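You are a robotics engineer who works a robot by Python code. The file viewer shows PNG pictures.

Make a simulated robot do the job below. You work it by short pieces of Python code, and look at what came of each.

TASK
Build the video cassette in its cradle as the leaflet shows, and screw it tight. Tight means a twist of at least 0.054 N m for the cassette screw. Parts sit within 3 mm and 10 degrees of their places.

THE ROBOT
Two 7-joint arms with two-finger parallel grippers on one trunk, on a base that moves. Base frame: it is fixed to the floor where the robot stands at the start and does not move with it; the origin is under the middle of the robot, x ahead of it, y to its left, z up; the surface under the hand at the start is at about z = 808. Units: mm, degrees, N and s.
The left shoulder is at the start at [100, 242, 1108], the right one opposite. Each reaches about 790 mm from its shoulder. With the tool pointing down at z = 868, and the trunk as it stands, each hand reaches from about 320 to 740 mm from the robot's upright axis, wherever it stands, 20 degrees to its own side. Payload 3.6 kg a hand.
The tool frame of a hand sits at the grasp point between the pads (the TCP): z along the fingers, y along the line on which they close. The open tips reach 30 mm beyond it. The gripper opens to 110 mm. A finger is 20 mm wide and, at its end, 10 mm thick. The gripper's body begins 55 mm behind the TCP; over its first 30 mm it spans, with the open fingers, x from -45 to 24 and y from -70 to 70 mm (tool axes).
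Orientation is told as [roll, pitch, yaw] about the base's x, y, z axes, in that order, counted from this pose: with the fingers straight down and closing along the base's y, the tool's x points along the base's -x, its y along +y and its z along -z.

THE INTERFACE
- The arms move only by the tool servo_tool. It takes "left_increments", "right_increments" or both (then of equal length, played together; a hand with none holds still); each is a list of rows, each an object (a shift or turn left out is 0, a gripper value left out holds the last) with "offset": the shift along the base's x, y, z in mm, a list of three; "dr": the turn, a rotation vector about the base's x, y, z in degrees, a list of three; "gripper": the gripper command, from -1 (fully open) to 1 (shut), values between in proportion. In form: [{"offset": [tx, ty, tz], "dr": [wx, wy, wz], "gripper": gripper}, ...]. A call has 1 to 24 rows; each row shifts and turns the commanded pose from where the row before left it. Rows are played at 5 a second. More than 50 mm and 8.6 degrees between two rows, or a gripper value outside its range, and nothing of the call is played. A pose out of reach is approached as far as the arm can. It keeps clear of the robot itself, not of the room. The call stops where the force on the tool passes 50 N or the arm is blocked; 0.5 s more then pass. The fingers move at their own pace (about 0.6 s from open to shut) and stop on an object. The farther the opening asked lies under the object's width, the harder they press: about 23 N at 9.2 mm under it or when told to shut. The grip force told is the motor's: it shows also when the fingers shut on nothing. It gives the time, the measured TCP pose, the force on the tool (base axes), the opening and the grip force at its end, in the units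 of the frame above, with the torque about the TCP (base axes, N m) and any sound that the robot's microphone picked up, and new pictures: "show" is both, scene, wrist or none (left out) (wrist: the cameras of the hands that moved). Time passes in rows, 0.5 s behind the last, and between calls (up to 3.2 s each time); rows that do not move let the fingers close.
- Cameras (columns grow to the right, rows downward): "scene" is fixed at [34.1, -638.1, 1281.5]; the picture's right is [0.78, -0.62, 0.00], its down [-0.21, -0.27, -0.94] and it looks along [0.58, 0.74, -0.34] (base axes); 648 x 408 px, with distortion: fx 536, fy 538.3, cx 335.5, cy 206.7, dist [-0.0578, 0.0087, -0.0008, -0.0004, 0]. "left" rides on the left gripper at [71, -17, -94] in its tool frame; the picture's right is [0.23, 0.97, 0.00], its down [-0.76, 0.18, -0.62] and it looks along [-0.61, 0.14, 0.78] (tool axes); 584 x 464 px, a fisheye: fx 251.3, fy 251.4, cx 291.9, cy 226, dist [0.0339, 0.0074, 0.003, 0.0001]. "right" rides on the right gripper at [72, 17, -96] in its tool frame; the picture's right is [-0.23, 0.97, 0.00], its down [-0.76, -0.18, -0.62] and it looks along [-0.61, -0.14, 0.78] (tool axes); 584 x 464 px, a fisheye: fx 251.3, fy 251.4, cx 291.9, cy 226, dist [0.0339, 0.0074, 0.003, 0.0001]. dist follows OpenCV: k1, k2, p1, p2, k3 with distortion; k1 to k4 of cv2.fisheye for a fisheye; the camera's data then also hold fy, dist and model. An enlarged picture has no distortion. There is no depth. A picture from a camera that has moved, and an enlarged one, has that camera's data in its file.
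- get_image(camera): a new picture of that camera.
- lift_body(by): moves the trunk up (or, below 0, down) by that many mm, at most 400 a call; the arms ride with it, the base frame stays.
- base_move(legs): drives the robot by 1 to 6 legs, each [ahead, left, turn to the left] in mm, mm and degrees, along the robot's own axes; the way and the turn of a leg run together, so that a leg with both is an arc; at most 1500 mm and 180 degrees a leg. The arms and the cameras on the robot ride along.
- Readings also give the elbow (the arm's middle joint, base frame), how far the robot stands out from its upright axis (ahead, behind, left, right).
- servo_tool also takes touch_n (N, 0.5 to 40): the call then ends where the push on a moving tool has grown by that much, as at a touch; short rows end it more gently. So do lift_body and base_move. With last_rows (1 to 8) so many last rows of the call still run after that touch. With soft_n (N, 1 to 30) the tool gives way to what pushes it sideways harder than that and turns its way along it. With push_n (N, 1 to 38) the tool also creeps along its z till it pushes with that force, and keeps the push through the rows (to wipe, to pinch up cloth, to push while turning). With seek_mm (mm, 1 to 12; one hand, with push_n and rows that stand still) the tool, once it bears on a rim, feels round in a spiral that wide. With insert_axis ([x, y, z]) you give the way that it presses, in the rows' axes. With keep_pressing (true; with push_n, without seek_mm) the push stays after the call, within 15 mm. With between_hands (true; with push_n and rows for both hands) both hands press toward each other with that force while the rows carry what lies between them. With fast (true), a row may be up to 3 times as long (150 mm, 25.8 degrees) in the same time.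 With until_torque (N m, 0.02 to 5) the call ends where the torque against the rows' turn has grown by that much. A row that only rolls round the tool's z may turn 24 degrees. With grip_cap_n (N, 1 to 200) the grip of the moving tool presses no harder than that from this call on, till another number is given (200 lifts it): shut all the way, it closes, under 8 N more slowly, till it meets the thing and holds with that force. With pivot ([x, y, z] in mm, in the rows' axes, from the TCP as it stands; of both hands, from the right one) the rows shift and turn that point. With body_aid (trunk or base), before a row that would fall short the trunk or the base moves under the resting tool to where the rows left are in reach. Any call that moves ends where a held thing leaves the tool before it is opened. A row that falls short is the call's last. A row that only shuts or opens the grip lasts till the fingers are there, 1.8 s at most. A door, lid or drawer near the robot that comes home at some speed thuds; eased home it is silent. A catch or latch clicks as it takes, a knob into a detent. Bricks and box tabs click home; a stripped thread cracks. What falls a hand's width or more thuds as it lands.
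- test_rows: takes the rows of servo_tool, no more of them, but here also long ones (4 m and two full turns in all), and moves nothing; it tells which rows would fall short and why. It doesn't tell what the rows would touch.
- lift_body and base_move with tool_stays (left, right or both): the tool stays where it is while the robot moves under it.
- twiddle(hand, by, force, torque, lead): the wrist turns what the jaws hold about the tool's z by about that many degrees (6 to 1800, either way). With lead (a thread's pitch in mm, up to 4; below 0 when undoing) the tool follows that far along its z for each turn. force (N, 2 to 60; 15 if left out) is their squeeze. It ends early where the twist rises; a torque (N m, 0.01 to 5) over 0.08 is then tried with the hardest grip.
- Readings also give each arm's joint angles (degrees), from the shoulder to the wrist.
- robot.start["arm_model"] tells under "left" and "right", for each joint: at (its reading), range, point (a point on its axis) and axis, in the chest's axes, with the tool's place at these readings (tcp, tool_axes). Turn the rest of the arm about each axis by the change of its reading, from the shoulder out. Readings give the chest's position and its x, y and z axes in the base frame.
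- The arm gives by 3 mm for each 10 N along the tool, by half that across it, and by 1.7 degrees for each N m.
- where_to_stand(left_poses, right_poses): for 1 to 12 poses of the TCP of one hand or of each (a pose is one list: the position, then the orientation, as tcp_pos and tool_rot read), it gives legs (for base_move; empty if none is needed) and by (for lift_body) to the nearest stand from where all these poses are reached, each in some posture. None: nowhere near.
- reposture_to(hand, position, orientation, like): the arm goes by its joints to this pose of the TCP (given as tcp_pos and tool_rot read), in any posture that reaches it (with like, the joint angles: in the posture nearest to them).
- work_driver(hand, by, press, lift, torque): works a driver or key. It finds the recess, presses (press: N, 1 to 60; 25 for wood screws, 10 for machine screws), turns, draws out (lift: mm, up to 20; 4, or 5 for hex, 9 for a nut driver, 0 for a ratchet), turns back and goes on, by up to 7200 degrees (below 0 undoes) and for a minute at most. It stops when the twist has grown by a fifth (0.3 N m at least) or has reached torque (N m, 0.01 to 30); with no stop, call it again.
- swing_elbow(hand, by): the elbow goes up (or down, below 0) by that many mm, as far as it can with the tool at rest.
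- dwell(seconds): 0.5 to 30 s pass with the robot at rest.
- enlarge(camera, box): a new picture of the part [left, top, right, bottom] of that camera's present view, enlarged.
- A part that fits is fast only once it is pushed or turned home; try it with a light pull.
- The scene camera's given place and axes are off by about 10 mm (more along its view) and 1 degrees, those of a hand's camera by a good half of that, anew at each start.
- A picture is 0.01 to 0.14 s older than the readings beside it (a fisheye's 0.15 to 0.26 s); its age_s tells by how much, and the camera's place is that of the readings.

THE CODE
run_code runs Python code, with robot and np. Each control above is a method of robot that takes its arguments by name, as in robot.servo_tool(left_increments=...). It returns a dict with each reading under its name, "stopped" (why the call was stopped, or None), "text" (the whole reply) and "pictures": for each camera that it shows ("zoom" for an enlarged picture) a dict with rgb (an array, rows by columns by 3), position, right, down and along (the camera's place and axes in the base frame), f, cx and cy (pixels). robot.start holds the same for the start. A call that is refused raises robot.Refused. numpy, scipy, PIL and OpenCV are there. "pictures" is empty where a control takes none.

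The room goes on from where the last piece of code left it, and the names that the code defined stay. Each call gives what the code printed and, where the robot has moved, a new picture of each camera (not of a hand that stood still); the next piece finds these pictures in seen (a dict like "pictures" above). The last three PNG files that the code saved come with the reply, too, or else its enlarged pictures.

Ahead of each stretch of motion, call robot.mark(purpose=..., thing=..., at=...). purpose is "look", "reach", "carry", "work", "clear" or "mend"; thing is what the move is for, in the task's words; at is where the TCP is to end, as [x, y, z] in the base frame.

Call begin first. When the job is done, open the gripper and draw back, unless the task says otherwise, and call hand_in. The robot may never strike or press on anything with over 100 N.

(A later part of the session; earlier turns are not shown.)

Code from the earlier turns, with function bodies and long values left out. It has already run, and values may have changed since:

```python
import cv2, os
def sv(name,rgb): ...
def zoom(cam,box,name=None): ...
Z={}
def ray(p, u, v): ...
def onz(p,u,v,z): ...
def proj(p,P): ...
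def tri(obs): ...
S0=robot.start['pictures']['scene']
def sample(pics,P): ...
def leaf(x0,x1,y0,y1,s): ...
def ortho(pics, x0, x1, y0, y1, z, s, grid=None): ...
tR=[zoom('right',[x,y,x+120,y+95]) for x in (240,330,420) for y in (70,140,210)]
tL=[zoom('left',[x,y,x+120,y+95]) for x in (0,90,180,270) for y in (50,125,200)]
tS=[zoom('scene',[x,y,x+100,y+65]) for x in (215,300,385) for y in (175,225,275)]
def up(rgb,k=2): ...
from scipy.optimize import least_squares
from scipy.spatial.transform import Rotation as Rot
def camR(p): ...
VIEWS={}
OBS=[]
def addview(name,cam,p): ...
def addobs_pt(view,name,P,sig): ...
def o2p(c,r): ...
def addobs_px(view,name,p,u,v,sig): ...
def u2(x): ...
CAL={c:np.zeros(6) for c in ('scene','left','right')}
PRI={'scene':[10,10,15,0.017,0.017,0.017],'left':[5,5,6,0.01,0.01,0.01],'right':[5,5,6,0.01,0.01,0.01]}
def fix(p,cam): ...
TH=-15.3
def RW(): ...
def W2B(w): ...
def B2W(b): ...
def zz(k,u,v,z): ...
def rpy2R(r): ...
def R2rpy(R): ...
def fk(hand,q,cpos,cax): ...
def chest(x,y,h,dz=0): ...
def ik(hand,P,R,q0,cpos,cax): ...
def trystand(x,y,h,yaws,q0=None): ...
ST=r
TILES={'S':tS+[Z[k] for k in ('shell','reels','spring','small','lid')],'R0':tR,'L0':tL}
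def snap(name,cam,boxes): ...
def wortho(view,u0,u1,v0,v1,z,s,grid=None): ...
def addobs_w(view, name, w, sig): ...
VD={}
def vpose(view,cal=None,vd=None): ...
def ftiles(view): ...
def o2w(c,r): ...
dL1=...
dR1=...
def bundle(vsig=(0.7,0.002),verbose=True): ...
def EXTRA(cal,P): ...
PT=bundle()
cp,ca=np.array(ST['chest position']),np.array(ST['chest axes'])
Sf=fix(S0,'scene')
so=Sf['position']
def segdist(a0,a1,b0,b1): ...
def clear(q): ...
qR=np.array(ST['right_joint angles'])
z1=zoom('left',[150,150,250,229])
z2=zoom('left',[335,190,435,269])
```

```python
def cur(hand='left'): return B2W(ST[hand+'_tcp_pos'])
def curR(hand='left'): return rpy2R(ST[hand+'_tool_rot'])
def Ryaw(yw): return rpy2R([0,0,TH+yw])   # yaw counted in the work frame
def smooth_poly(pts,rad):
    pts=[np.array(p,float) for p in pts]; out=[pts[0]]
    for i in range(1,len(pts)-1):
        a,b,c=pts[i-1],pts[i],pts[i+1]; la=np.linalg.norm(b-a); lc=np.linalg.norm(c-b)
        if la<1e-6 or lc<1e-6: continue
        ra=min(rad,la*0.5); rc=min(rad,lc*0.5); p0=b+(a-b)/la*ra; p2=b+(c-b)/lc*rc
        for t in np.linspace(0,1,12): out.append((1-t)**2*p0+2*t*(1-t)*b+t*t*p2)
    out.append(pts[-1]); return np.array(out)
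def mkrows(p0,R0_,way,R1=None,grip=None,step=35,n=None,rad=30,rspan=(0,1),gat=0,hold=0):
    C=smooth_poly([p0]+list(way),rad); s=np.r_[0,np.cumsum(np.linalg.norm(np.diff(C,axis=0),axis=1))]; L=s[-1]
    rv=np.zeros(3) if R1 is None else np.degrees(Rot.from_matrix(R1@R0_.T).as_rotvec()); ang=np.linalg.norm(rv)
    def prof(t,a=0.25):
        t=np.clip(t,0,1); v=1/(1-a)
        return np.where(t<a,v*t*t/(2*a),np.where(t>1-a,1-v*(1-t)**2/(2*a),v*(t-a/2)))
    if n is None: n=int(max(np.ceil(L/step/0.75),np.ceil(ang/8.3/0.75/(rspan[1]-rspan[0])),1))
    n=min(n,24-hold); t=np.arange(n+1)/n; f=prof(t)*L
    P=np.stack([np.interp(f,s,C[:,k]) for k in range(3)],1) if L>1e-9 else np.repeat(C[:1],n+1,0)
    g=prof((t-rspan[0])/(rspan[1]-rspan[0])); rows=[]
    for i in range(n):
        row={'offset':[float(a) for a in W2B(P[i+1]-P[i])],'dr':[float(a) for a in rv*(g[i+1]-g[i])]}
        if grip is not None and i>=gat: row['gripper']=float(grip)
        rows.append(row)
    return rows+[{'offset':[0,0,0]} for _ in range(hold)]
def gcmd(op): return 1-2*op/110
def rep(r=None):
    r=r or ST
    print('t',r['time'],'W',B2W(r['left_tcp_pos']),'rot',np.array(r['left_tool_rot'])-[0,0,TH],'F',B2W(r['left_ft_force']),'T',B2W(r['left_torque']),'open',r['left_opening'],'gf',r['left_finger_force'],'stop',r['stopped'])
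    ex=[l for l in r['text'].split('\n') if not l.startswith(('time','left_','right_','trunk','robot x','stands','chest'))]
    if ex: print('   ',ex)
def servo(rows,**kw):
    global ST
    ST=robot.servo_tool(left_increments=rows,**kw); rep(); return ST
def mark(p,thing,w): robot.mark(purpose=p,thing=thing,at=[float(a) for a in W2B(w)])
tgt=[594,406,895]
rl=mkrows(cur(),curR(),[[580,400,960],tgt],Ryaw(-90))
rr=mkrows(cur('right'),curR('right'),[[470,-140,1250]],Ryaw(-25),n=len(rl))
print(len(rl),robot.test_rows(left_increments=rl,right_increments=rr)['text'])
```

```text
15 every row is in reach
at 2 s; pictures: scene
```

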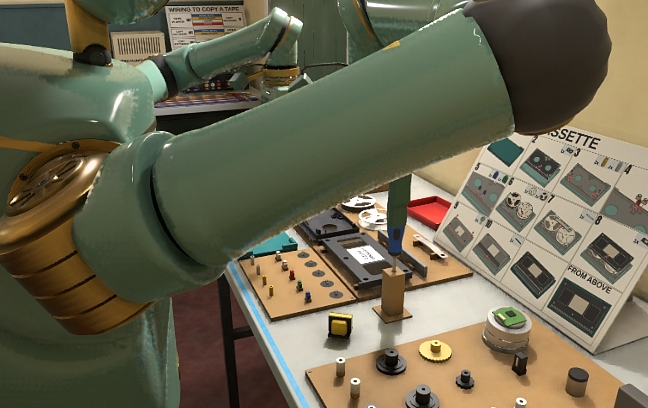

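```python
mark('reach','lower shell of the cassette',[594,406,846])
ST=robot.servo_tool(left_increments=rl,right_increments=rr); print(ST['text']); rep()
def rawpic(cam='left'): return robot.get_image(camera=cam)['pictures'][cam]
def boxes_for(pts,cam='left',w=98,margin=10,raw=None):
    raw=raw or rawpic(cam); f=fix(raw,cam); uv=proj(f,W2B(np.array(pts,float))); Hh,Ww=raw['rgb'].shape[:2]; h=int(round(w*Hh/Ww)); out=[]
    for u,v in uv:
        if not(8<u<Ww-8 and 8<v<Hh-8): continue
        if any(b[0]+margin<u<b[2]-margin and b[1]+margin<v<b[3]-margin for b in out): continue
        x=int(np.clip(u-w/2,0,Ww-w)); y=int(np.clip(v-h/2,0,Hh-h)); out.append([x,y,x+w,y+h])
    return out
bx=boxes_for([PT[k] for k in PT]+[[627,406,818],[552,406,818],[500,330,820],[500,490,820],[390,330,820],[390,490,820],[640,406,823],[545,360,823],[545,450,823]])
print(len(bx)); snap('L2','left',bx)
sv('a.png',wortho('L2',360,780,20,540,806,2.4,20))
```

```text
time: 5.7
left_tcp_pos: [679.6, 235.1, 894.2]
left_tool_rot: [-0.2, 0.3, -105.5]
left_ft_force: [-0.2, -0.4, 0.5]
left_torque: [0.02, 0.0, -0.01]
left_opening: 109.9
left_finger_force: 0.1
left_joint angles: [65.1, 53.3, -39.1, 93.4, 122.7, -140.5, -9.9]
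left_elbow: [452.7, 395.1, 1004.1]
right_tcp_pos: [417.1, -256.7, 1249.6]
right_tool_rot: [0.0, 0.1, -40.2]
right_ft_force: [-0.3, -0.4, 0.1]
right_torque: [0.01, 0.01, -0.02]
right_opening: 110.2
right_finger_force: 0.0
right_joint angles: [156.5, 33.7, -98.3, 92.9, -97.3, 139.9, -144.4]
right_elbow: [228.5, -445.6, 1326.5]
left joints allow a turn about the tool's z of: [170.0, -190.0]
right joints allow a turn about the tool's z of: [320.0, -20.0]
trunk travel left (down, up): [-225.0, 538.0]
robot x, y, heading: [69.1, -6.6, -14.6]
stands out: [602.0, 327.0, 557.0, 460.0]
chest position: [146.4, -20.2, 1112.1]
chest axes: [[0.9431, -0.2461, -0.2236], [0.2524, 0.9676, -0.0001], [0.2164, -0.0564, 0.9747]]
t 5.7 W [593.48 406.1  894.2 ] rot [ -0.2   0.3 -90.2] F [-0.09 -0.44  0.5 ] T [ 0.02  0.01 -0.01] open 109.9 gf 0.1 stop None
    ["left joints allow a turn about the tool's z of: [170.0, -190.0]", "right joints allow a turn about the tool's z of: [320.0, -20.0]"]
24
at 6 s; pictures: scene, right, left, a.png
```

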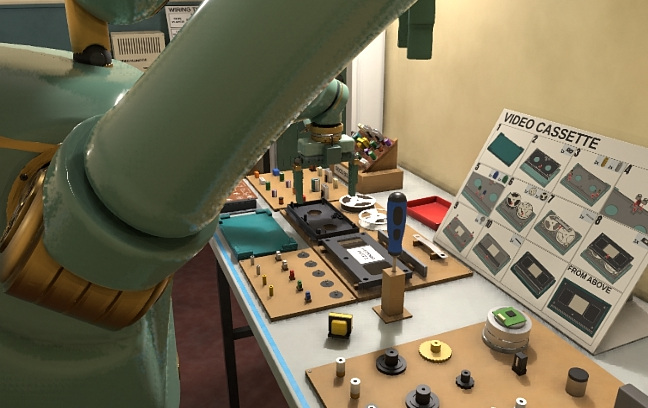

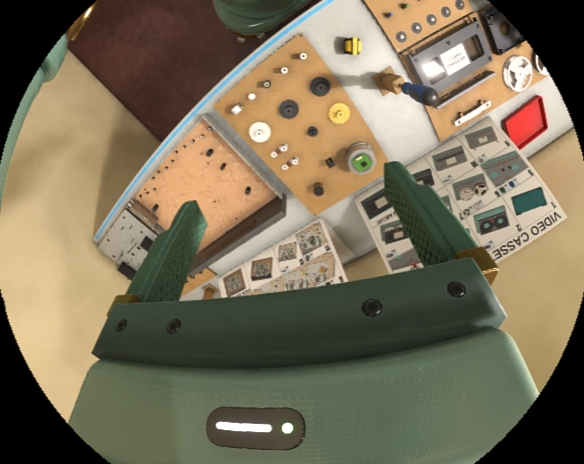

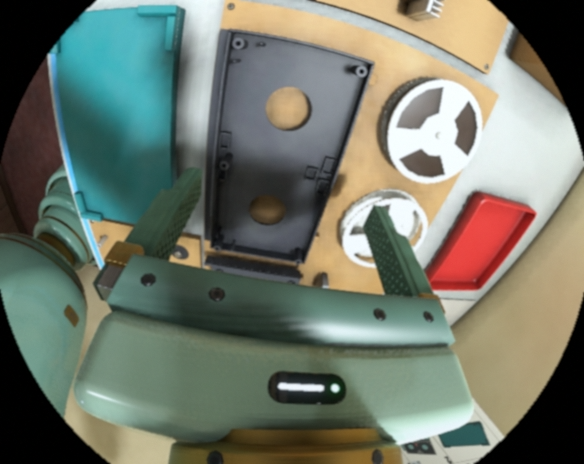

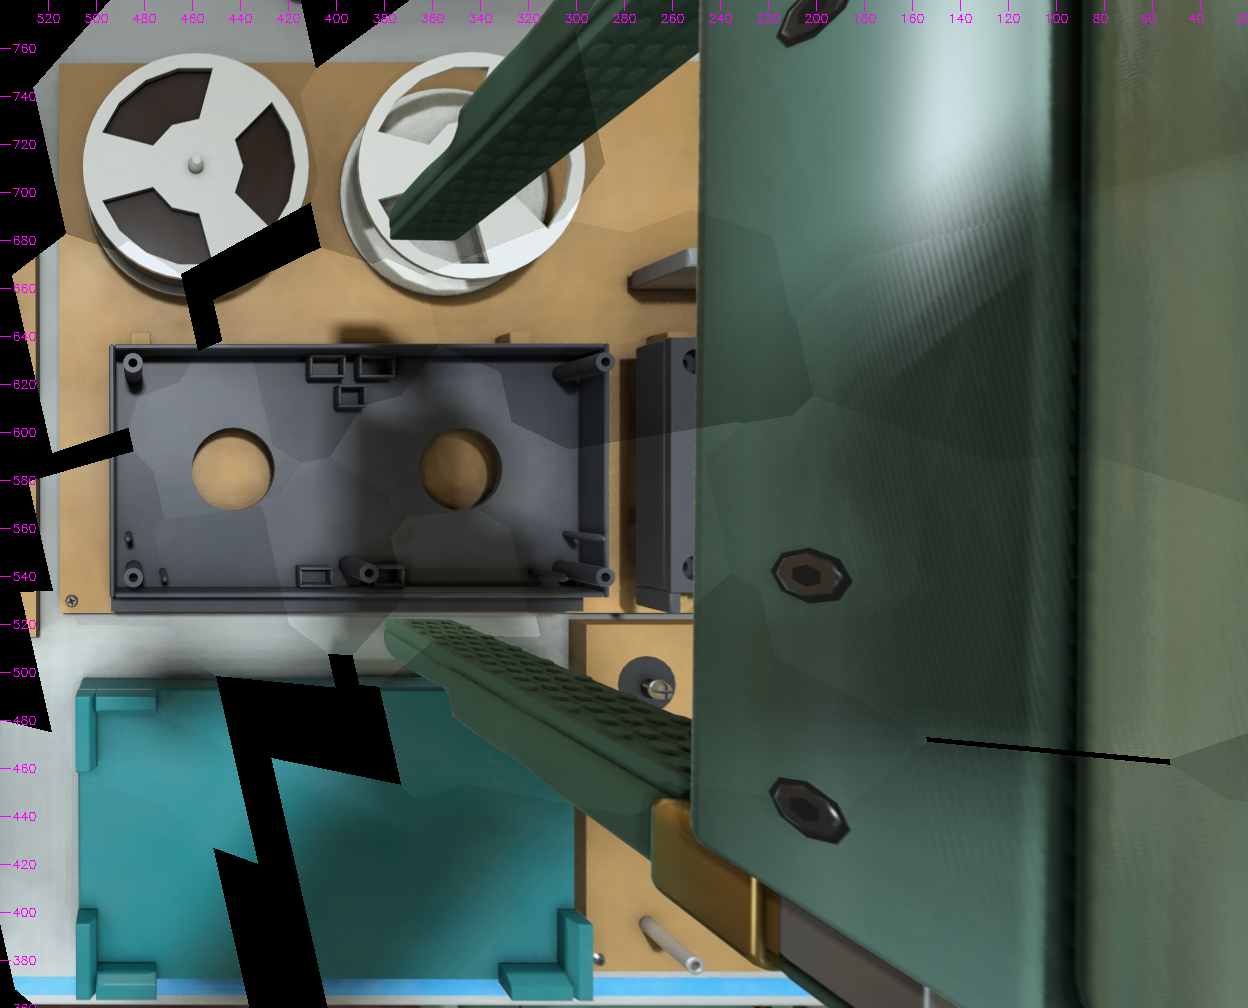

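```python
dL2=dict(W1=(695,965),bs3=(71,601),d1=(647,684),Blb=(133,362),Blf=(133,576),Bmf=(368,572),Brf=(605,577),Brb=(606,361),Hl=(233,469),Hr=(461,468),n1=(196,162))
for k,(c,r) in dL2.items(): addobs_w('L2',k,o2w(c,r),0.002)
PT=bundle()
for k,v in PT.items(): print(k,v)
# fingertips in the tool frame
def toolcam(hand='left'):
    # nominal camera pose in the tool frame, from the last reading
    p=rawpic(hand); R=curR(hand); return R.T@(np.array(p['position'])-ST[hand+'_tcp_pos']),R.T@camR(p)
TC0=toolcam(); print(TC0)
def campose_tool():
    o,R=TC0; c=CAL['left']; return o+R@c[:3],R@Rot.from_rotvec(c[3:]).as_matrix()
def toolpic(t):
    o,R=campose_tool(); q=dict(t); q['position']=o; q['right'],q['down'],q['along']=R[:,0],R[:,1],R[:,2]; return q
FT=[zoom('left',[150,150,248,228]),zoom('left',[335,190,433,268])]
def planeimg(pics,O,ex,ey,w,h,s):
    a=(np.arange(int(w*s))/s-w/2); b=(np.arange(int(h*s))/s-h/2)
    return sample(pics,np.array(O,float)+a[None,:,None]*np.array(ex)+b[:,None,None]*np.array(ey))
def gridlines(im,w,h,s,g,col=(255,0,255)):
    im=im.copy()
    for a in np.arange(-(w//2//g)*g,w/2,g): c=int(round((a+w/2)*s)); im[::4,c]=col
    for b in np.arange(-(h//2//g)*g,h/2,g): c=int(round((b+h/2)*s)); im[c,::4]=col
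    return im
ims=[gridlines(planeimg([toolpic(t) for t in FT],[0,y,20],[1,0,0],[0,0,1],40,40,14),40,40,14,10) for y in (-55,55)]
sv('a.png',(255*(np.hstack(ims)/255.)**0.6))
```

```text
rms 0.32339182587516685 []
scene [-5.89 12.49  6.35] [-1.35 -0.41 -0.2 ]
left [  2.47  -1.75 -14.92] [0.18 0.33 0.03]
right [ 2.89 -1.21  0.96] [ 0.49  0.24 -0.4 ]
R0 [ 0.26 -0.17 -0.31] [-0.05  0.01  0.05]
L0 [-0.06  0.18 -0.07] [ 0.03  0.01 -0.03]
L1 [-0.12 -0.28  0.41] [-0.04 -0.02  0.04]
R1 [-0.19  0.28  0.29] [ 0.05 -0.01 -0.04]
L2 [ 0.14 -0.03 -0.24] [ 0.02 -0.01  0.  ]
Blb [622.21 491.16 835.07]
Blf [545.65 490.78 834.87]
Bmf [547.58 406.35 834.42]
Brb [623.47 322.21 834.7 ]
Brf [546.55 321.69 834.47]
Hl [584.98 451.47 817.28]
Hr [585.86 361.22 817.19]
Llb [626.08 281.65 827.83]
Llf [548.8  281.05 827.87]
Lmf [551.14 196.59 827.87]
Lrb [627.04 112.61 828.09]
Lrf [550.34 112.1  827.84]
W1 [396.7  275.83 824.14]
W2 [397.   235.84 824.11]
Y1 [397.23 195.83 824.26]
Y2 [397.5  155.62 824.51]
bs1 [381.33 295.59 807.75]
bs2 [518.04  96.46 807.72]
bs3 [529.71 516.65 807.7 ]
bs4 [752.87  98.01 807.72]
d1 [496.71 276.39 807.52]
d2 [497.01 236.34 807.52]
d3 [497.3  196.37 807.51]
d4 [497.67 156.17 807.51]
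d5 [497.8  116.35 807.52]
drvhole [563.75  41.93 874.21]
n1 [700.18 467.96 826.03]
n2 [700.85 362.93 825.85]
sp1 [729.19 242.62 820.26]
(array([ 72.61, -16.07, -93.97]), array([[ 0.23, -0.76, -0.61],
       [ 0.97,  0.18,  0.14],
       [ 0.  , -0.63,  0.78]]))
at 6 s; pictures: a.png
```

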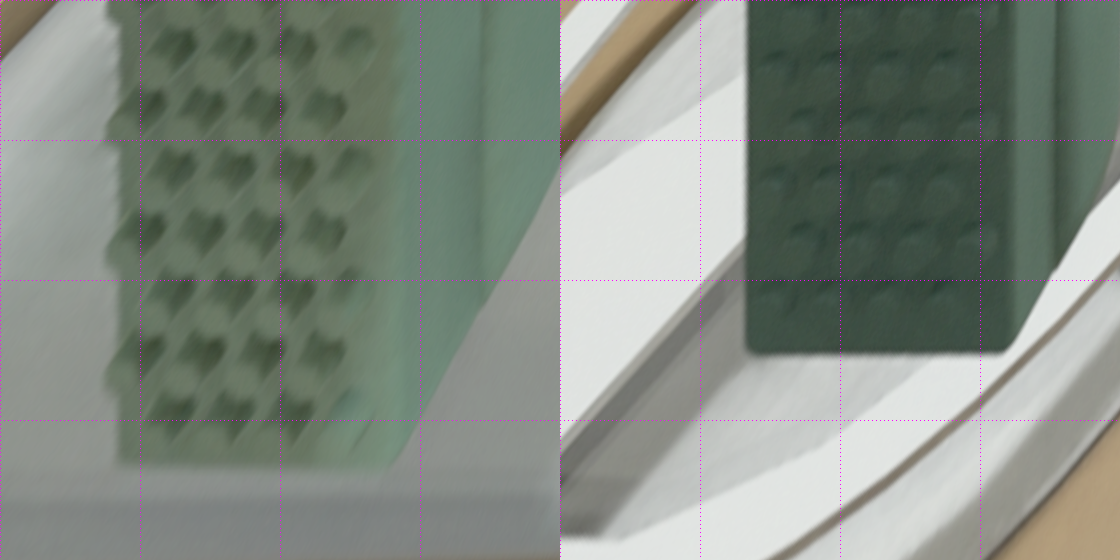

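```python
def tc(view,pos,rot):
    _,o,R=VIEWS[view]; Rt=rpy2R(rot); return Rt.T@(o-np.array(pos)), np.degrees(Rot.from_matrix(Rt.T@R).as_rotvec())
print(tc('L0',robot.start['left_tcp_pos'],robot.start['left_tool_rot']))
print(tc('L1',[560.3,214.5,1018.9],[0,0.1,-14.5]))
print(tc('L2',ST['left_tcp_pos'],ST['left_tool_rot']))
print(ST['left_tcp_pos'],ST['left_tool_rot'],rawpic()['position'],seen['left']['position'],TILES['L2'][0]['position'],TILES['L2'][-1]['position'])
print(tc('R0',robot.start['right_tcp_pos'],robot.start['right_tool_rot']))
print(tc('R1',[438.9,-182.9,1061.7],[0.1,0.1,-14.7]))
print(fk('left',ST['left_joint angles'],np.array(ST['chest position']),ST['chest axes'])[0])
```

```text
(array([ 70.1 , -16.56, -93.87]), array([-32.53, -25.8 ,  73.69]))
(array([ 70.1 , -16.33, -93.88]), array([-32.4 , -25.89,  73.97]))
(array([ 72.61, -16.07, -93.97]), array([-32.61, -25.99,  73.73]))
[679.6, 235.1, 894.2] [-0.2, 0.3, -105.5] [683.7 308.8 988.6] [683.7 308.8 988.6] [683.7 308.8 988.6] [683.7 308.8 988.6]
(array([ 71.43,  15.87, -97.7 ]), array([-27.18, -34.52,  98.85]))
(array([ 71.93,  16.39, -94.95]), array([-27.32, -34.55,  98.62]))
[678.04 235.8  895.86]
at 6 s; pictures: none, as the robot has not moved
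```

```python
Rn=np.array([[0.23,0.97,0.0],[-0.76,0.18,-0.62],[-0.61,0.14,0.78]]).T
print(np.degrees(Rot.from_matrix(Rn).as_rotvec()))
TC0=(np.array([71.,-17,-94]),Rot.from_rotvec(np.radians([-32.52,-25.89,73.8])).as_matrix())
print(campose_tool())
def gam(im,g=0.6): return (255*(np.asarray(im)/255.)**g).astype(np.uint8)
ims=[gridlines(planeimg([toolpic(t) for t in FT],[0,y,20],[1,0,0],[0,0,1],40,40,14),40,40,14,10) for y in (-55,55)]
sv('a.png',gam(np.hstack(ims)))
ims=[gridlines(planeimg([toolpic(t) for t in FT],[0,y,30],[1,0,0],[0,1,0],40,40,14),40,40,14,5) for y in (-55,55)]
sv('b.png',gam(np.hstack(ims)))
zf=zoom('scene',[285,135,375,205]); sv('c.png',gam(up(zf['rgb']),0.7))
```

```text
[-32.5  -25.86  73.61]
(array([  81.96,  -17.  , -104.57]), array([[ 0.23, -0.76, -0.6 ],
       [ 0.97,  0.18,  0.15],
       [-0.  , -0.62,  0.78]]))
at 6 s; pictures: a.png, b.png, c.png
```

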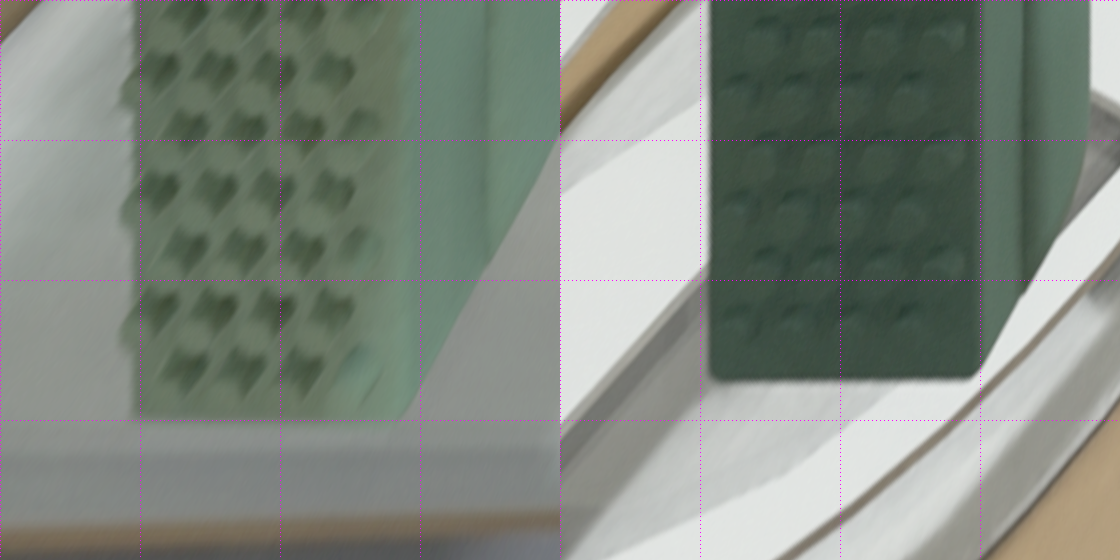

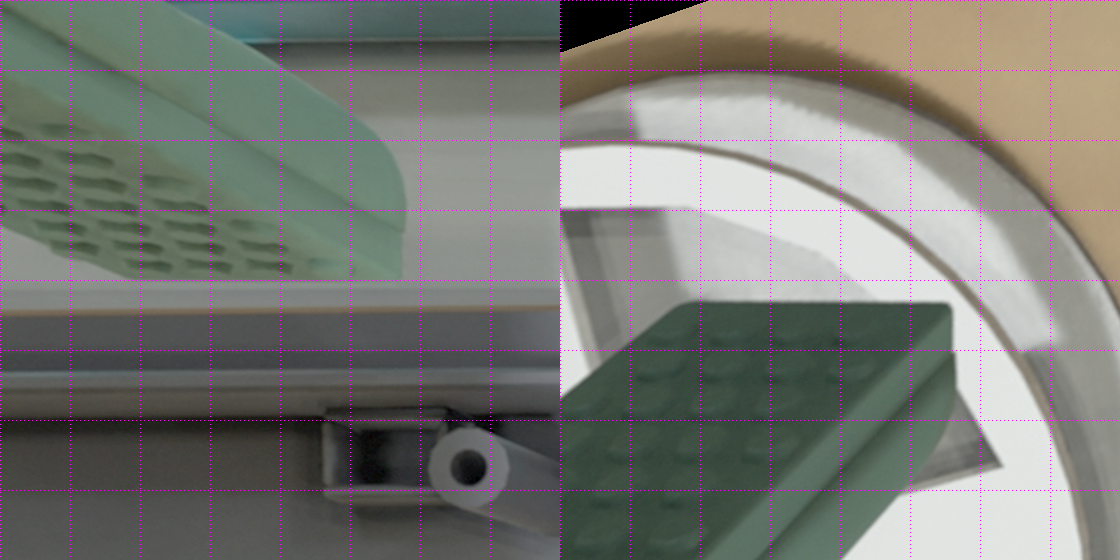

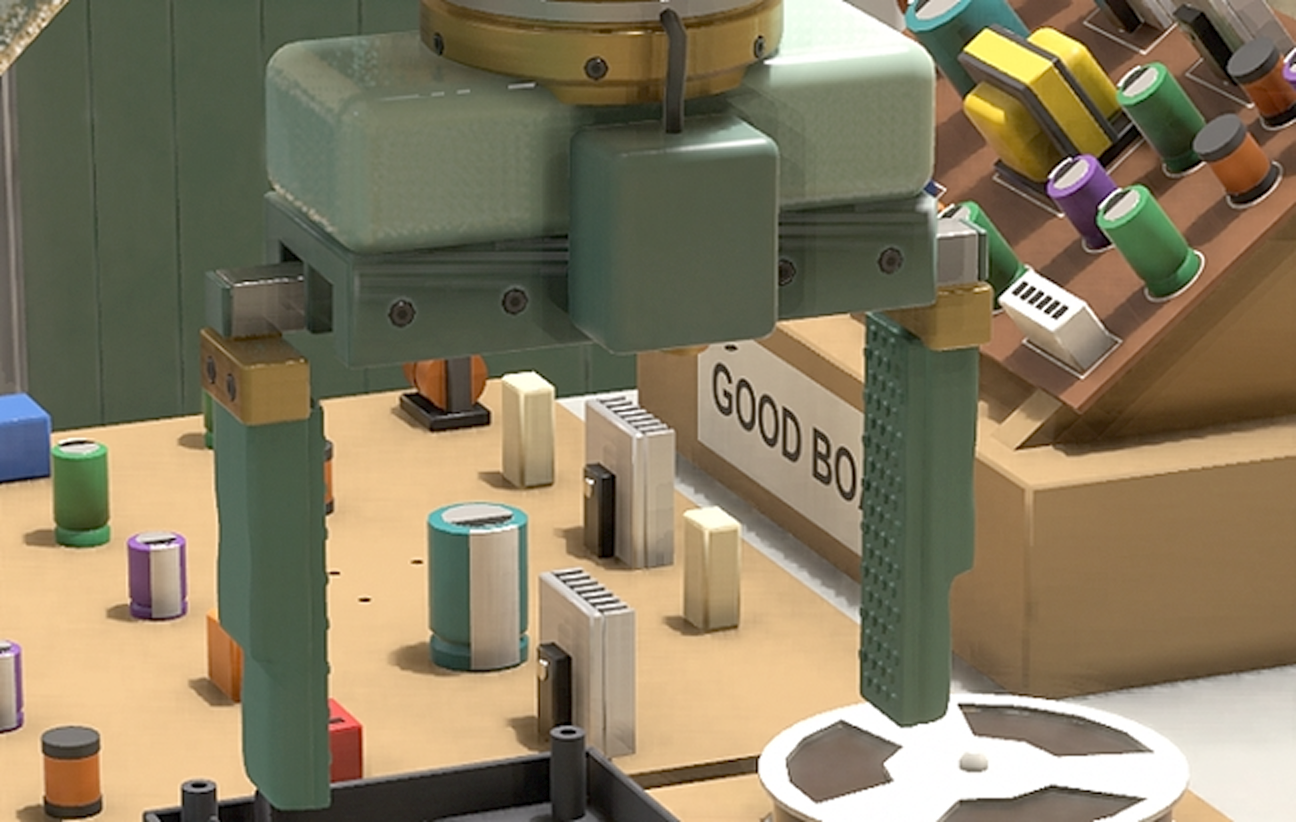

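```python
TH=-14.9
from scipy.ndimage import map_coordinates, gaussian_filter
def besttile(view,w):
    P=W2B(w); best=None
    for t in ftiles(view):
        u,v=proj(t,P); h,wd=t['rgb'].shape[:2]; m=min(u,wd-u,v,h-v)/t['f']
        if best is None or m>best[0]: best=(m,t)
    return best[1] if best[0]>0 else None
def patch(view,w,half,s,t=None):
    t=t or besttile(view,w)
    if t is None: return None
    return planeimg([t],W2B(w),W2B([0,-1,0]),W2B([-1,0,0]),2*half,2*half,s)
def fitcirc(im,s,r,sign,search=1.5,ch=None):
    # returns centre offset (du,dv) in mm, radius, rms ; sign=+1 if brighter outside
    g=im.astype(float); g=g.mean(2) if ch is None else g@np.array(ch,float); g=np.sqrt(np.clip(g,0,None)+4); g=gaussian_filter(g,0.12*s); n=g.shape[0]; c=np.array([n/2,n/2])
    th=np.linspace(0,2*np.pi,90,endpoint=False); cs,sn=np.cos(th),np.sin(th)
    best=None
    for dx in np.arange(-search,search+.01,0.2):
        for dy in np.arange(-search,search+.01,0.2):
            a=map_coordinates(g,[c[1]+dy*s+(r+0.35)*s*sn,c[0]+dx*s+(r+0.35)*s*cs],order=1); b=map_coordinates(g,[c[1]+dy*s+(r-0.35)*s*sn,c[0]+dx*s+(r-0.35)*s*cs],order=1)
            sc=np.tanh(sign*(a-b)/1.5).mean()
            if best is None or sc>best[0]: best=(sc,dx,dy)
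    c=c+np.array(best[1:])*s; rr=r
    for it in range(2):
        rs=rr+np.arange(-0.5,0.501,0.04); pr=map_coordinates(g,[c[1]+rs[None]*s*sn[:,None],c[0]+rs[None]*s*cs[:,None]],order=1)
        d=np.clip(sign*np.gradient(pr,axis=1),0,None); mx=d.max(1); wgt=np.clip(d-0.6*mx[:,None],0,None)+1e-12; re=(wgt*rs).sum(1)/wgt.sum(1); ok=mx>0.25*np.median(mx)
        f=least_squares(lambda x:(re-x[0]*cs-x[1]*sn-x[2])[ok],[0,0,rr],loss='cauchy',f_scale=0.05)
        c=c+f.x[:2]*s; rr=f.x[2]
    return np.array([-(c[1]-n/2)/s,-(c[0]-n/2)/s]),rr,np.median(np.abs(f.fun)),best[0]
CIRC={}
for k in ('W1','W2','Y1','Y2'): CIRC[k]=(1.6,1)
for k in ('d1','d2','d3','d4','d5'): CIRC[k]=(11.7,1)
for k in ('Llf','Llb','Lmf','Lrf','Lrb'): CIRC[k]=(4.3,1)
for k in ('Blf','Blb','Bmf','Brf','Brb'): CIRC[k]=(1.5,1)
for k in ('Hl','Hr'): CIRC[k]=(15.6,-1)
PT=bundle(verbose=False)
def refine(view,names,search=1.0,show=None,add=True):
    out={}
    for k in names:
        r_,sg=CIRC[k]; w=PT[k]; im=patch(view,w,r_+search+2,12)
        if im is None: continue
        ch=[0.33,0.33,0.33]
        if k[0]=='d': ch=[1,0,0]
        if k[0]=='H': ch=[0,0,1]
        d,rr,e,sc=fitcirc(im,12,r_,sg,search,ch)
        good=e<0.09 and sc>0.3 and abs(rr-r_)<0.45
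        out[k]=(d,rr,e,sc,good)
        if good and add:
            o,_=vpose(view); dist=np.linalg.norm(W2B(w)-o)
            addobs_w(view,k,w+np.r_[d,0],0.0004 if VIEWS[view][0]!='scene' else 0.00012)
        if show is not None:
            n=im.shape[0]; im=gam(im).copy(); cv2.circle(im,(int((n/2-d[1]*12)*16),int((n/2-d[0]*12)*16)),int(rr*12*16),(0,255,0) if good else (255,0,0),1,cv2.LINE_AA,4)
            im=cv2.resize(im,(100,100),interpolation=cv2.INTER_AREA); cv2.putText(im,view+k,(2,10),0,0.35,(255,255,0),1); show.append(im)
    return out
def mosaic(ims,nc=12):
    ims=list(ims)+[np.zeros_like(ims[0])]*((-len(ims))%nc); return np.vstack([np.hstack(ims[i:i+nc]) for i in range(0,len(ims),nc)])
sh=[]
for v in ('L0','L1','L2','R0','R1','S'):
    o=refine(v,[k for k in CIRC if any(x[0]==v and x[1]==k for x in OBS)],show=sh)
    print(v,{k:(round(a[1],2),round(a[2],2),round(a[3],1)) for k,a in o.items() if v in('L1','L2')})
sv('a.png',mosaic(sh))
PT=bundle()
for k,v in PT.items(): print(k,v)
```

```text
L0 {}
L1 {'W1': (np.float64(1.81), np.float64(0.03), np.float64(1.0)), 'W2': (np.float64(1.84), np.float64(0.02), np.float64(1.0)), 'Y1': (np.float64(1.52), np.float64(0.03), np.float64(1.0)), 'Y2': (np.float64(1.59), np.float64(0.05), np.float64(0.9)), 'd1': (np.float64(11.85), np.float64(0.03), np.float64(1.0)), 'd2': (np.float64(11.85), np.float64(0.03), np.float64(1.0)), 'd3': (np.float64(11.8), np.float64(0.03), np.float64(1.0)), 'd4': (np.float64(11.8), np.float64(0.03), np.float64(1.0)), 'd5': (np.float64(11.56), np.float64(0.02), np.float64(0.8)), 'Llf': (np.float64(4.58), np.float64(0.02), np.float64(0.8)), 'Llb': (np.float64(4.51), np.float64(0.02), np.float64(0.7)), 'Lmf': (np.float64(4.52), np.float64(0.03), np.float64(0.9)), 'Lrf': (np.float64(4.49), np.float64(0.03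), np.float64(0.9)), 'Lrb': (np.float64(4.45), np.float64(0.03), np.float64(0.9)), 'Blf': (np.float64(1.28), np.float64(0.03), np.float64(1.0)), 'Blb': (np.float64(1.21), np.float64(0.04), np.float64(1.0)), 'Bmf': (np.float64(1.35), np.float64(0.02), np.float64(1.0)), 'Brf': (np.float64(1.38), np.float64(0.01), np.float64(1.0)), 'Brb': (np.float64(1.33), np.float64(0.02), np.float64(1.0)), 'Hl': (np.float64(14.98), np.float64(0.17), np.float64(-0.1)), 'Hr': (np.float64(14.98), np.float64(0.15), np.float64(-0.2))}
L2 {'W1': (np.float64(1.63), np.float64(0.06), np.float64(0.9)), 'd1': (np.float64(11.88), np.float64(0.04), np.float64(0.8)), 'Blf': (np.float64(1.59), np.float64(0.01), np.float64(1.0)), 'Blb': (np.float64(1.53), np.float64(0.01), np.float64(1.0)), 'Bmf': (np.float64(1.57), np.float64(0.01), np.float64(1.0)), 'Brf': (np.float64(1.54), np.float64(0.01), np.float64(1.0)), 'Brb': (np.float64(1.52), np.float64(0.01), np.float64(1.0)), 'Hl': (np.float64(15.49), np.float64(0.15), np.float64(0.2)), 'Hr': (np.float64(15.52), np.float64(0.26), np.float64(-0.1))}
R0 {}
R1 {}
S {}
rms 0.4160883274180031 []
scene [-5.92 12.91  3.96] [-1.33 -0.42 -0.27]
left [  2.85  -1.93 -15.56] [ 0.18  0.35 -0.04]
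right [ 2.06 -1.59  0.53] [ 0.39  0.29 -0.43]
R0 [ 0.43 -0.38 -0.92] [0.01 0.03 0.09]
L0 [-0.14  0.36  0.01] [ 0.05  0.02 -0.03]
L1 [-0.09 -0.5   0.31] [-0.03 -0.05  0.04]
R1 [-0.31  0.54  0.88] [-0.01 -0.01 -0.06]
L2 [ 0.15 -0.03 -0.24] [0.05 0.02 0.  ]
Blb [625.85 487.74 834.61]
Blf [548.63 487.58 834.61]
Bmf [550.28 402.86 834.57]
Brb [626.12 318.21 834.58]
Brf [548.91 318.12 834.58]
Hl [588.2  447.94 816.9 ]
Hr [588.51 357.44 816.88]
Llb [628.09 277.56 827.51]
Llf [550.92 277.51 827.48]
Lmf [552.58 192.71 827.51]
Lrb [628.33 108.05 827.61]
Lrf [551.2  107.95 827.59]
W1 [398.2  272.79 823.98]
W2 [398.28 232.68 824.06]
Y1 [398.35 192.54 824.1 ]
Y2 [398.41 152.43 824.08]
bs1 [383.05 292.85 807.24]
bs2 [518.83  92.56 807.27]
bs3 [533.12 513.71 807.23]
bs4 [754.47  92.86 807.26]
d1 [498.46 272.95 807.12]
d2 [498.56 232.82 807.09]
d3 [498.56 192.61 807.09]
d4 [498.66 152.5  807.1 ]
d5 [498.65 112.33 807.12]
drvhole [564.12  37.66 873.93]
n1 [703.82 463.84 825.78]
n2 [703.7  358.51 825.63]
sp1 [731.43 237.76 820.08]
at 6 s; pictures: a.png
```

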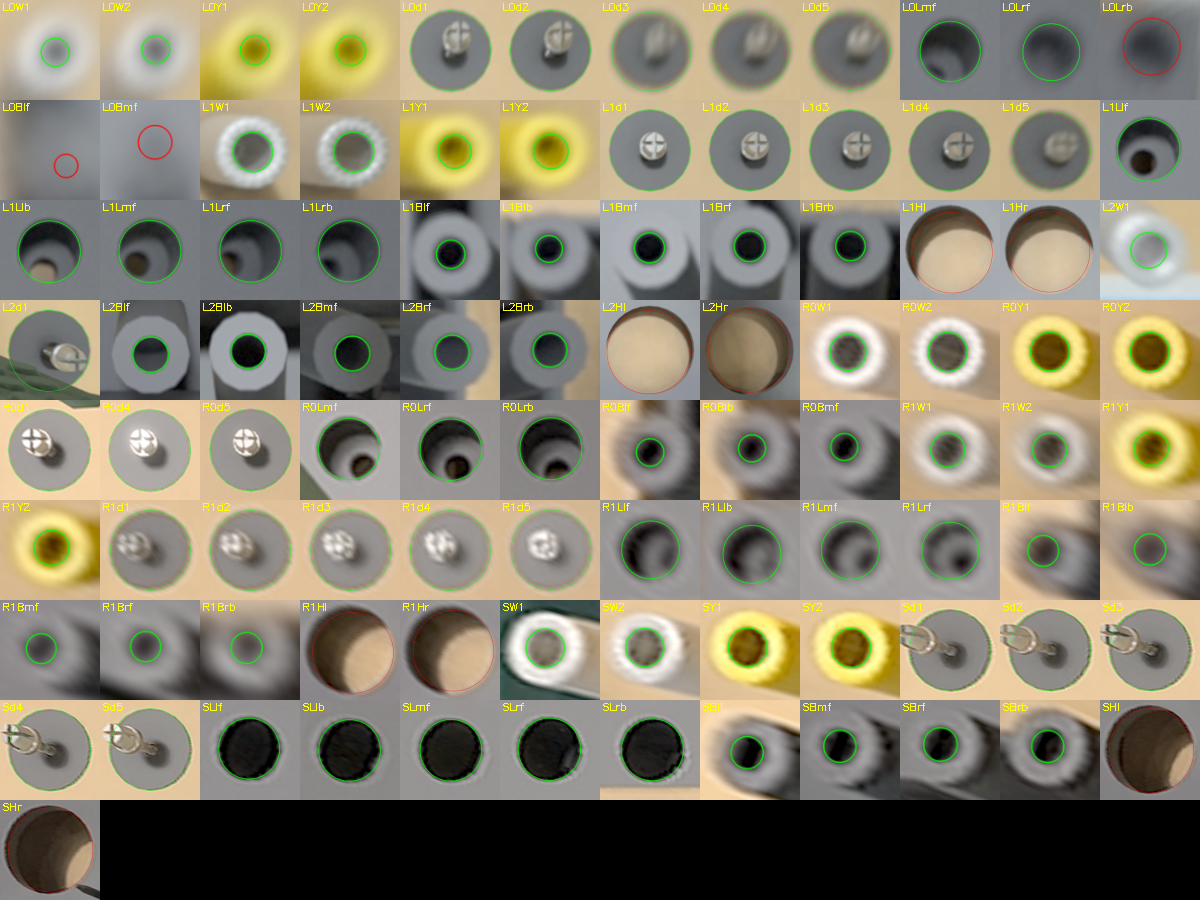

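```python
def EXTRA(cal,P):
    zs=np.array([P[k][2] for k in ('d1','d2','d3','d4','d5')]); zb=np.array([P[k][2] for k in ('bs1','bs2','bs3','bs4')])
    return np.concatenate([(zs-zs.mean())/0.1,(zb-zb.mean())/0.3,[(np.linalg.norm(P['d1']-P['d5'])-160)/0.1]])
PT=bundle(verbose=False); print(CAL['left'],campose_tool()[0],PT['d1'],PT['Blf'],PT['Brb'],PT['Hl'])
snap('S','scene',[[215,200,311,260],[215,225,311,285]])
snap('L2','left',[[105,2,203,80],[45,5,143,83],[55,170,153,248],[230,60,328,138],[240,170,338,248]])
sv('a.png',wortho('L1',365,510,290,520,824,5,10))
sv('b.png',wortho('L2',365,510,290,520,824,5,10))
sv('c.png',wortho('S',365,510,290,520,824,5,10))
```

```text
[  2.35  -1.53 -15.3    0.     0.01  -0.  ] [  82.    -17.13 -105.  ] [498.36 273.01 808.14] [548.36 486.88 835.52] [625.56 318.12 835.48] [587.78 447.38 817.87]
at 6 s; pictures: a.png, b.png, c.png
```

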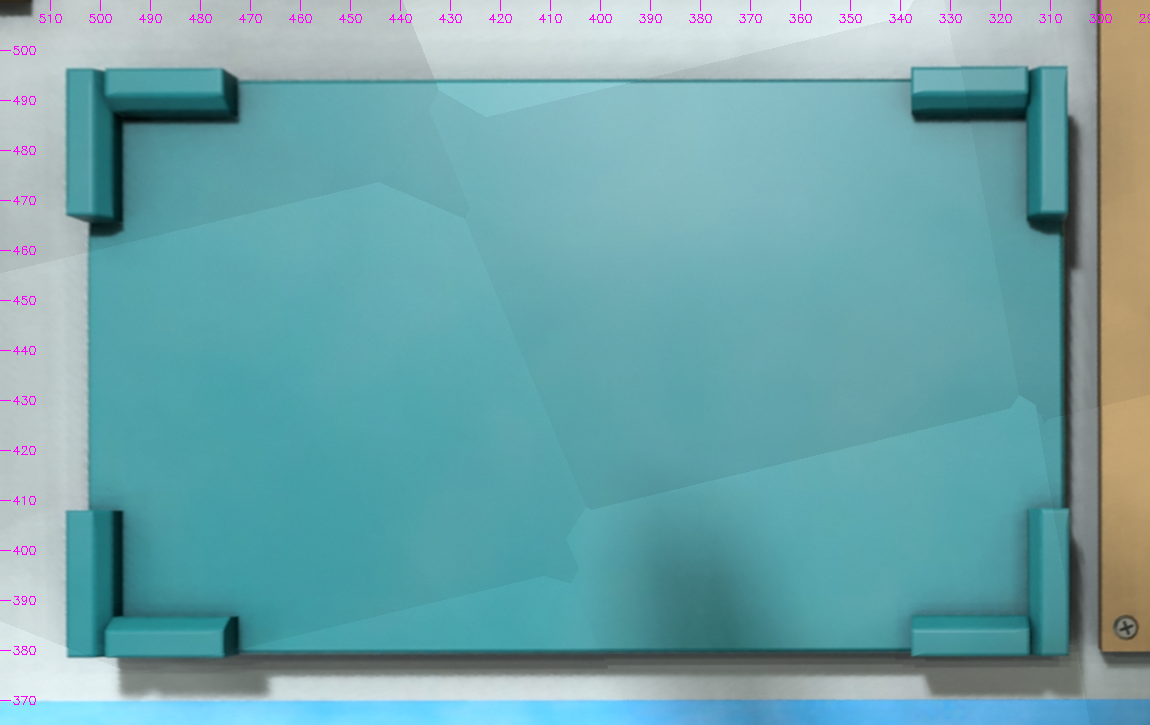

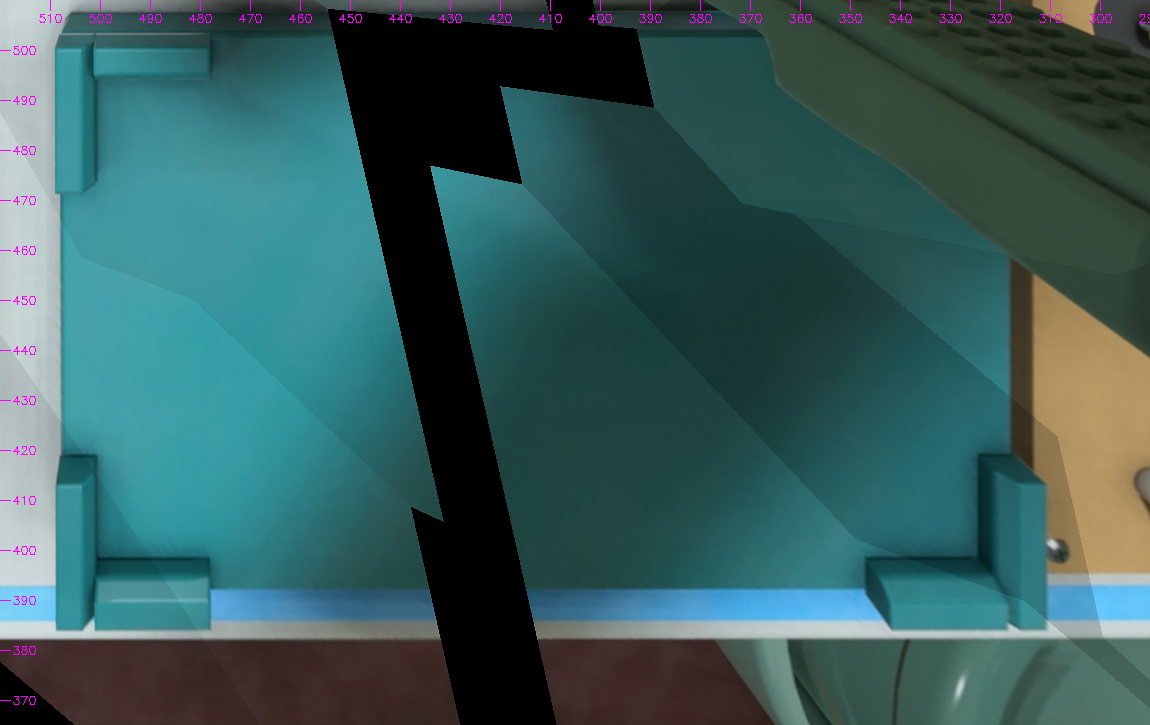

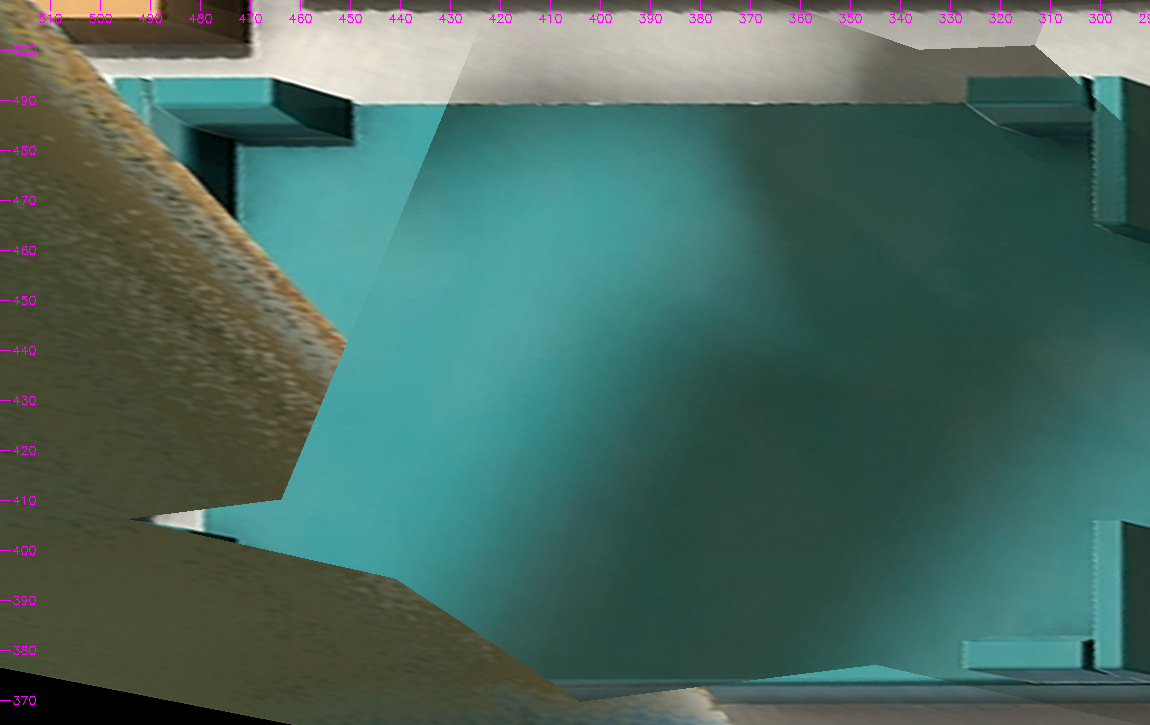

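```python
def c2w(c,r): return [510-r/5,520-c/5,824]
for v,dd,sg in (('L1',dict(Clb=(66,69),Crb=(1067,66),Clf=(66,657),Crf=(1069,655),Cbl2=(223,69),Cbr2=(912,67),Cfr2=(912,655),Cfl2=(223,656),Clf3=(66,511),Crf3=(1069,508)),0.001),
             ('L2',dict(Clb=(56,48),Clf=(56,630),Crf=(1046,629),Cfr2=(892,629),Cfl2=(211,630),Crf3=(1046,486),Clf3=(56,484),Cbl2=(211,48)),0.001),
             ('S',dict(Crb=(1123,76),Cbr2=(967,76),Cbl2=(272,78),Crf=(1123,670),Cfr2=(963,669),Crf3=(1123,520)),0.0003)):
    for k,(c,r) in dd.items(): addobs_w(v,k,c2w(c,r),sg)
PT=bundle()
for k,v in PT.items():
    if k[0] in 'CBH': print(k,v)
sv('a.png',gam(wortho('L1',525,645,300,505,828,6,10),0.7))
sv('b.png',gam(wortho('L2',525,645,300,505,828,6,10),0.7))
sv('c.png',gam(wortho('S',525,645,300,505,828,6,10),0.7))
```

```text
rms 0.42431012167093635 []
scene [-6.19 12.27  7.59] [-1.34 -0.43 -0.25]
left [  2.39  -1.5  -15.24] [ 0.21  0.35 -0.05]
right [ 3.23 -1.53  0.99] [ 0.4   0.28 -0.44]
R0 [ 0.61 -0.54 -0.93] [0.   0.02 0.08]
L0 [ 0.02  0.16 -0.1 ] [ 0.06  0.02 -0.03]
L1 [-0.29 -0.24  0.13] [-0.01 -0.06  0.04]
R1 [-0.42  0.79  0.89] [-0.   -0.   -0.06]
L2 [ 0.13 -0.13  0.06] [0.06 0.04 0.  ]
Blb [625.31 487.11 835.33]
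Blf [548.31 486.94 835.39]
Bmf [549.96 402.49 835.37]
Brb [625.55 318.17 835.34]
Brf [548.61 318.06 835.38]
Cbl2 [497.84 477.7  818.78]
Cbr2 [498.27 337.67 818.61]
Cfl2 [378.34 477.65 819.14]
Cfr2 [378.43 337.63 819.  ]
Clb [497.8  509.66 818.64]
Clf [378.14 509.57 819.01]
Clf3 [407.85 509.66 818.67]
Crb [498.38 306.14 818.61]
Crf [378.33 305.75 818.8 ]
Crf3 [408.31 305.82 818.94]
Hl [587.75 447.43 817.72]
Hr [588.06 357.25 817.71]
at 6 s; pictures: a.png, b.png, c.png
```

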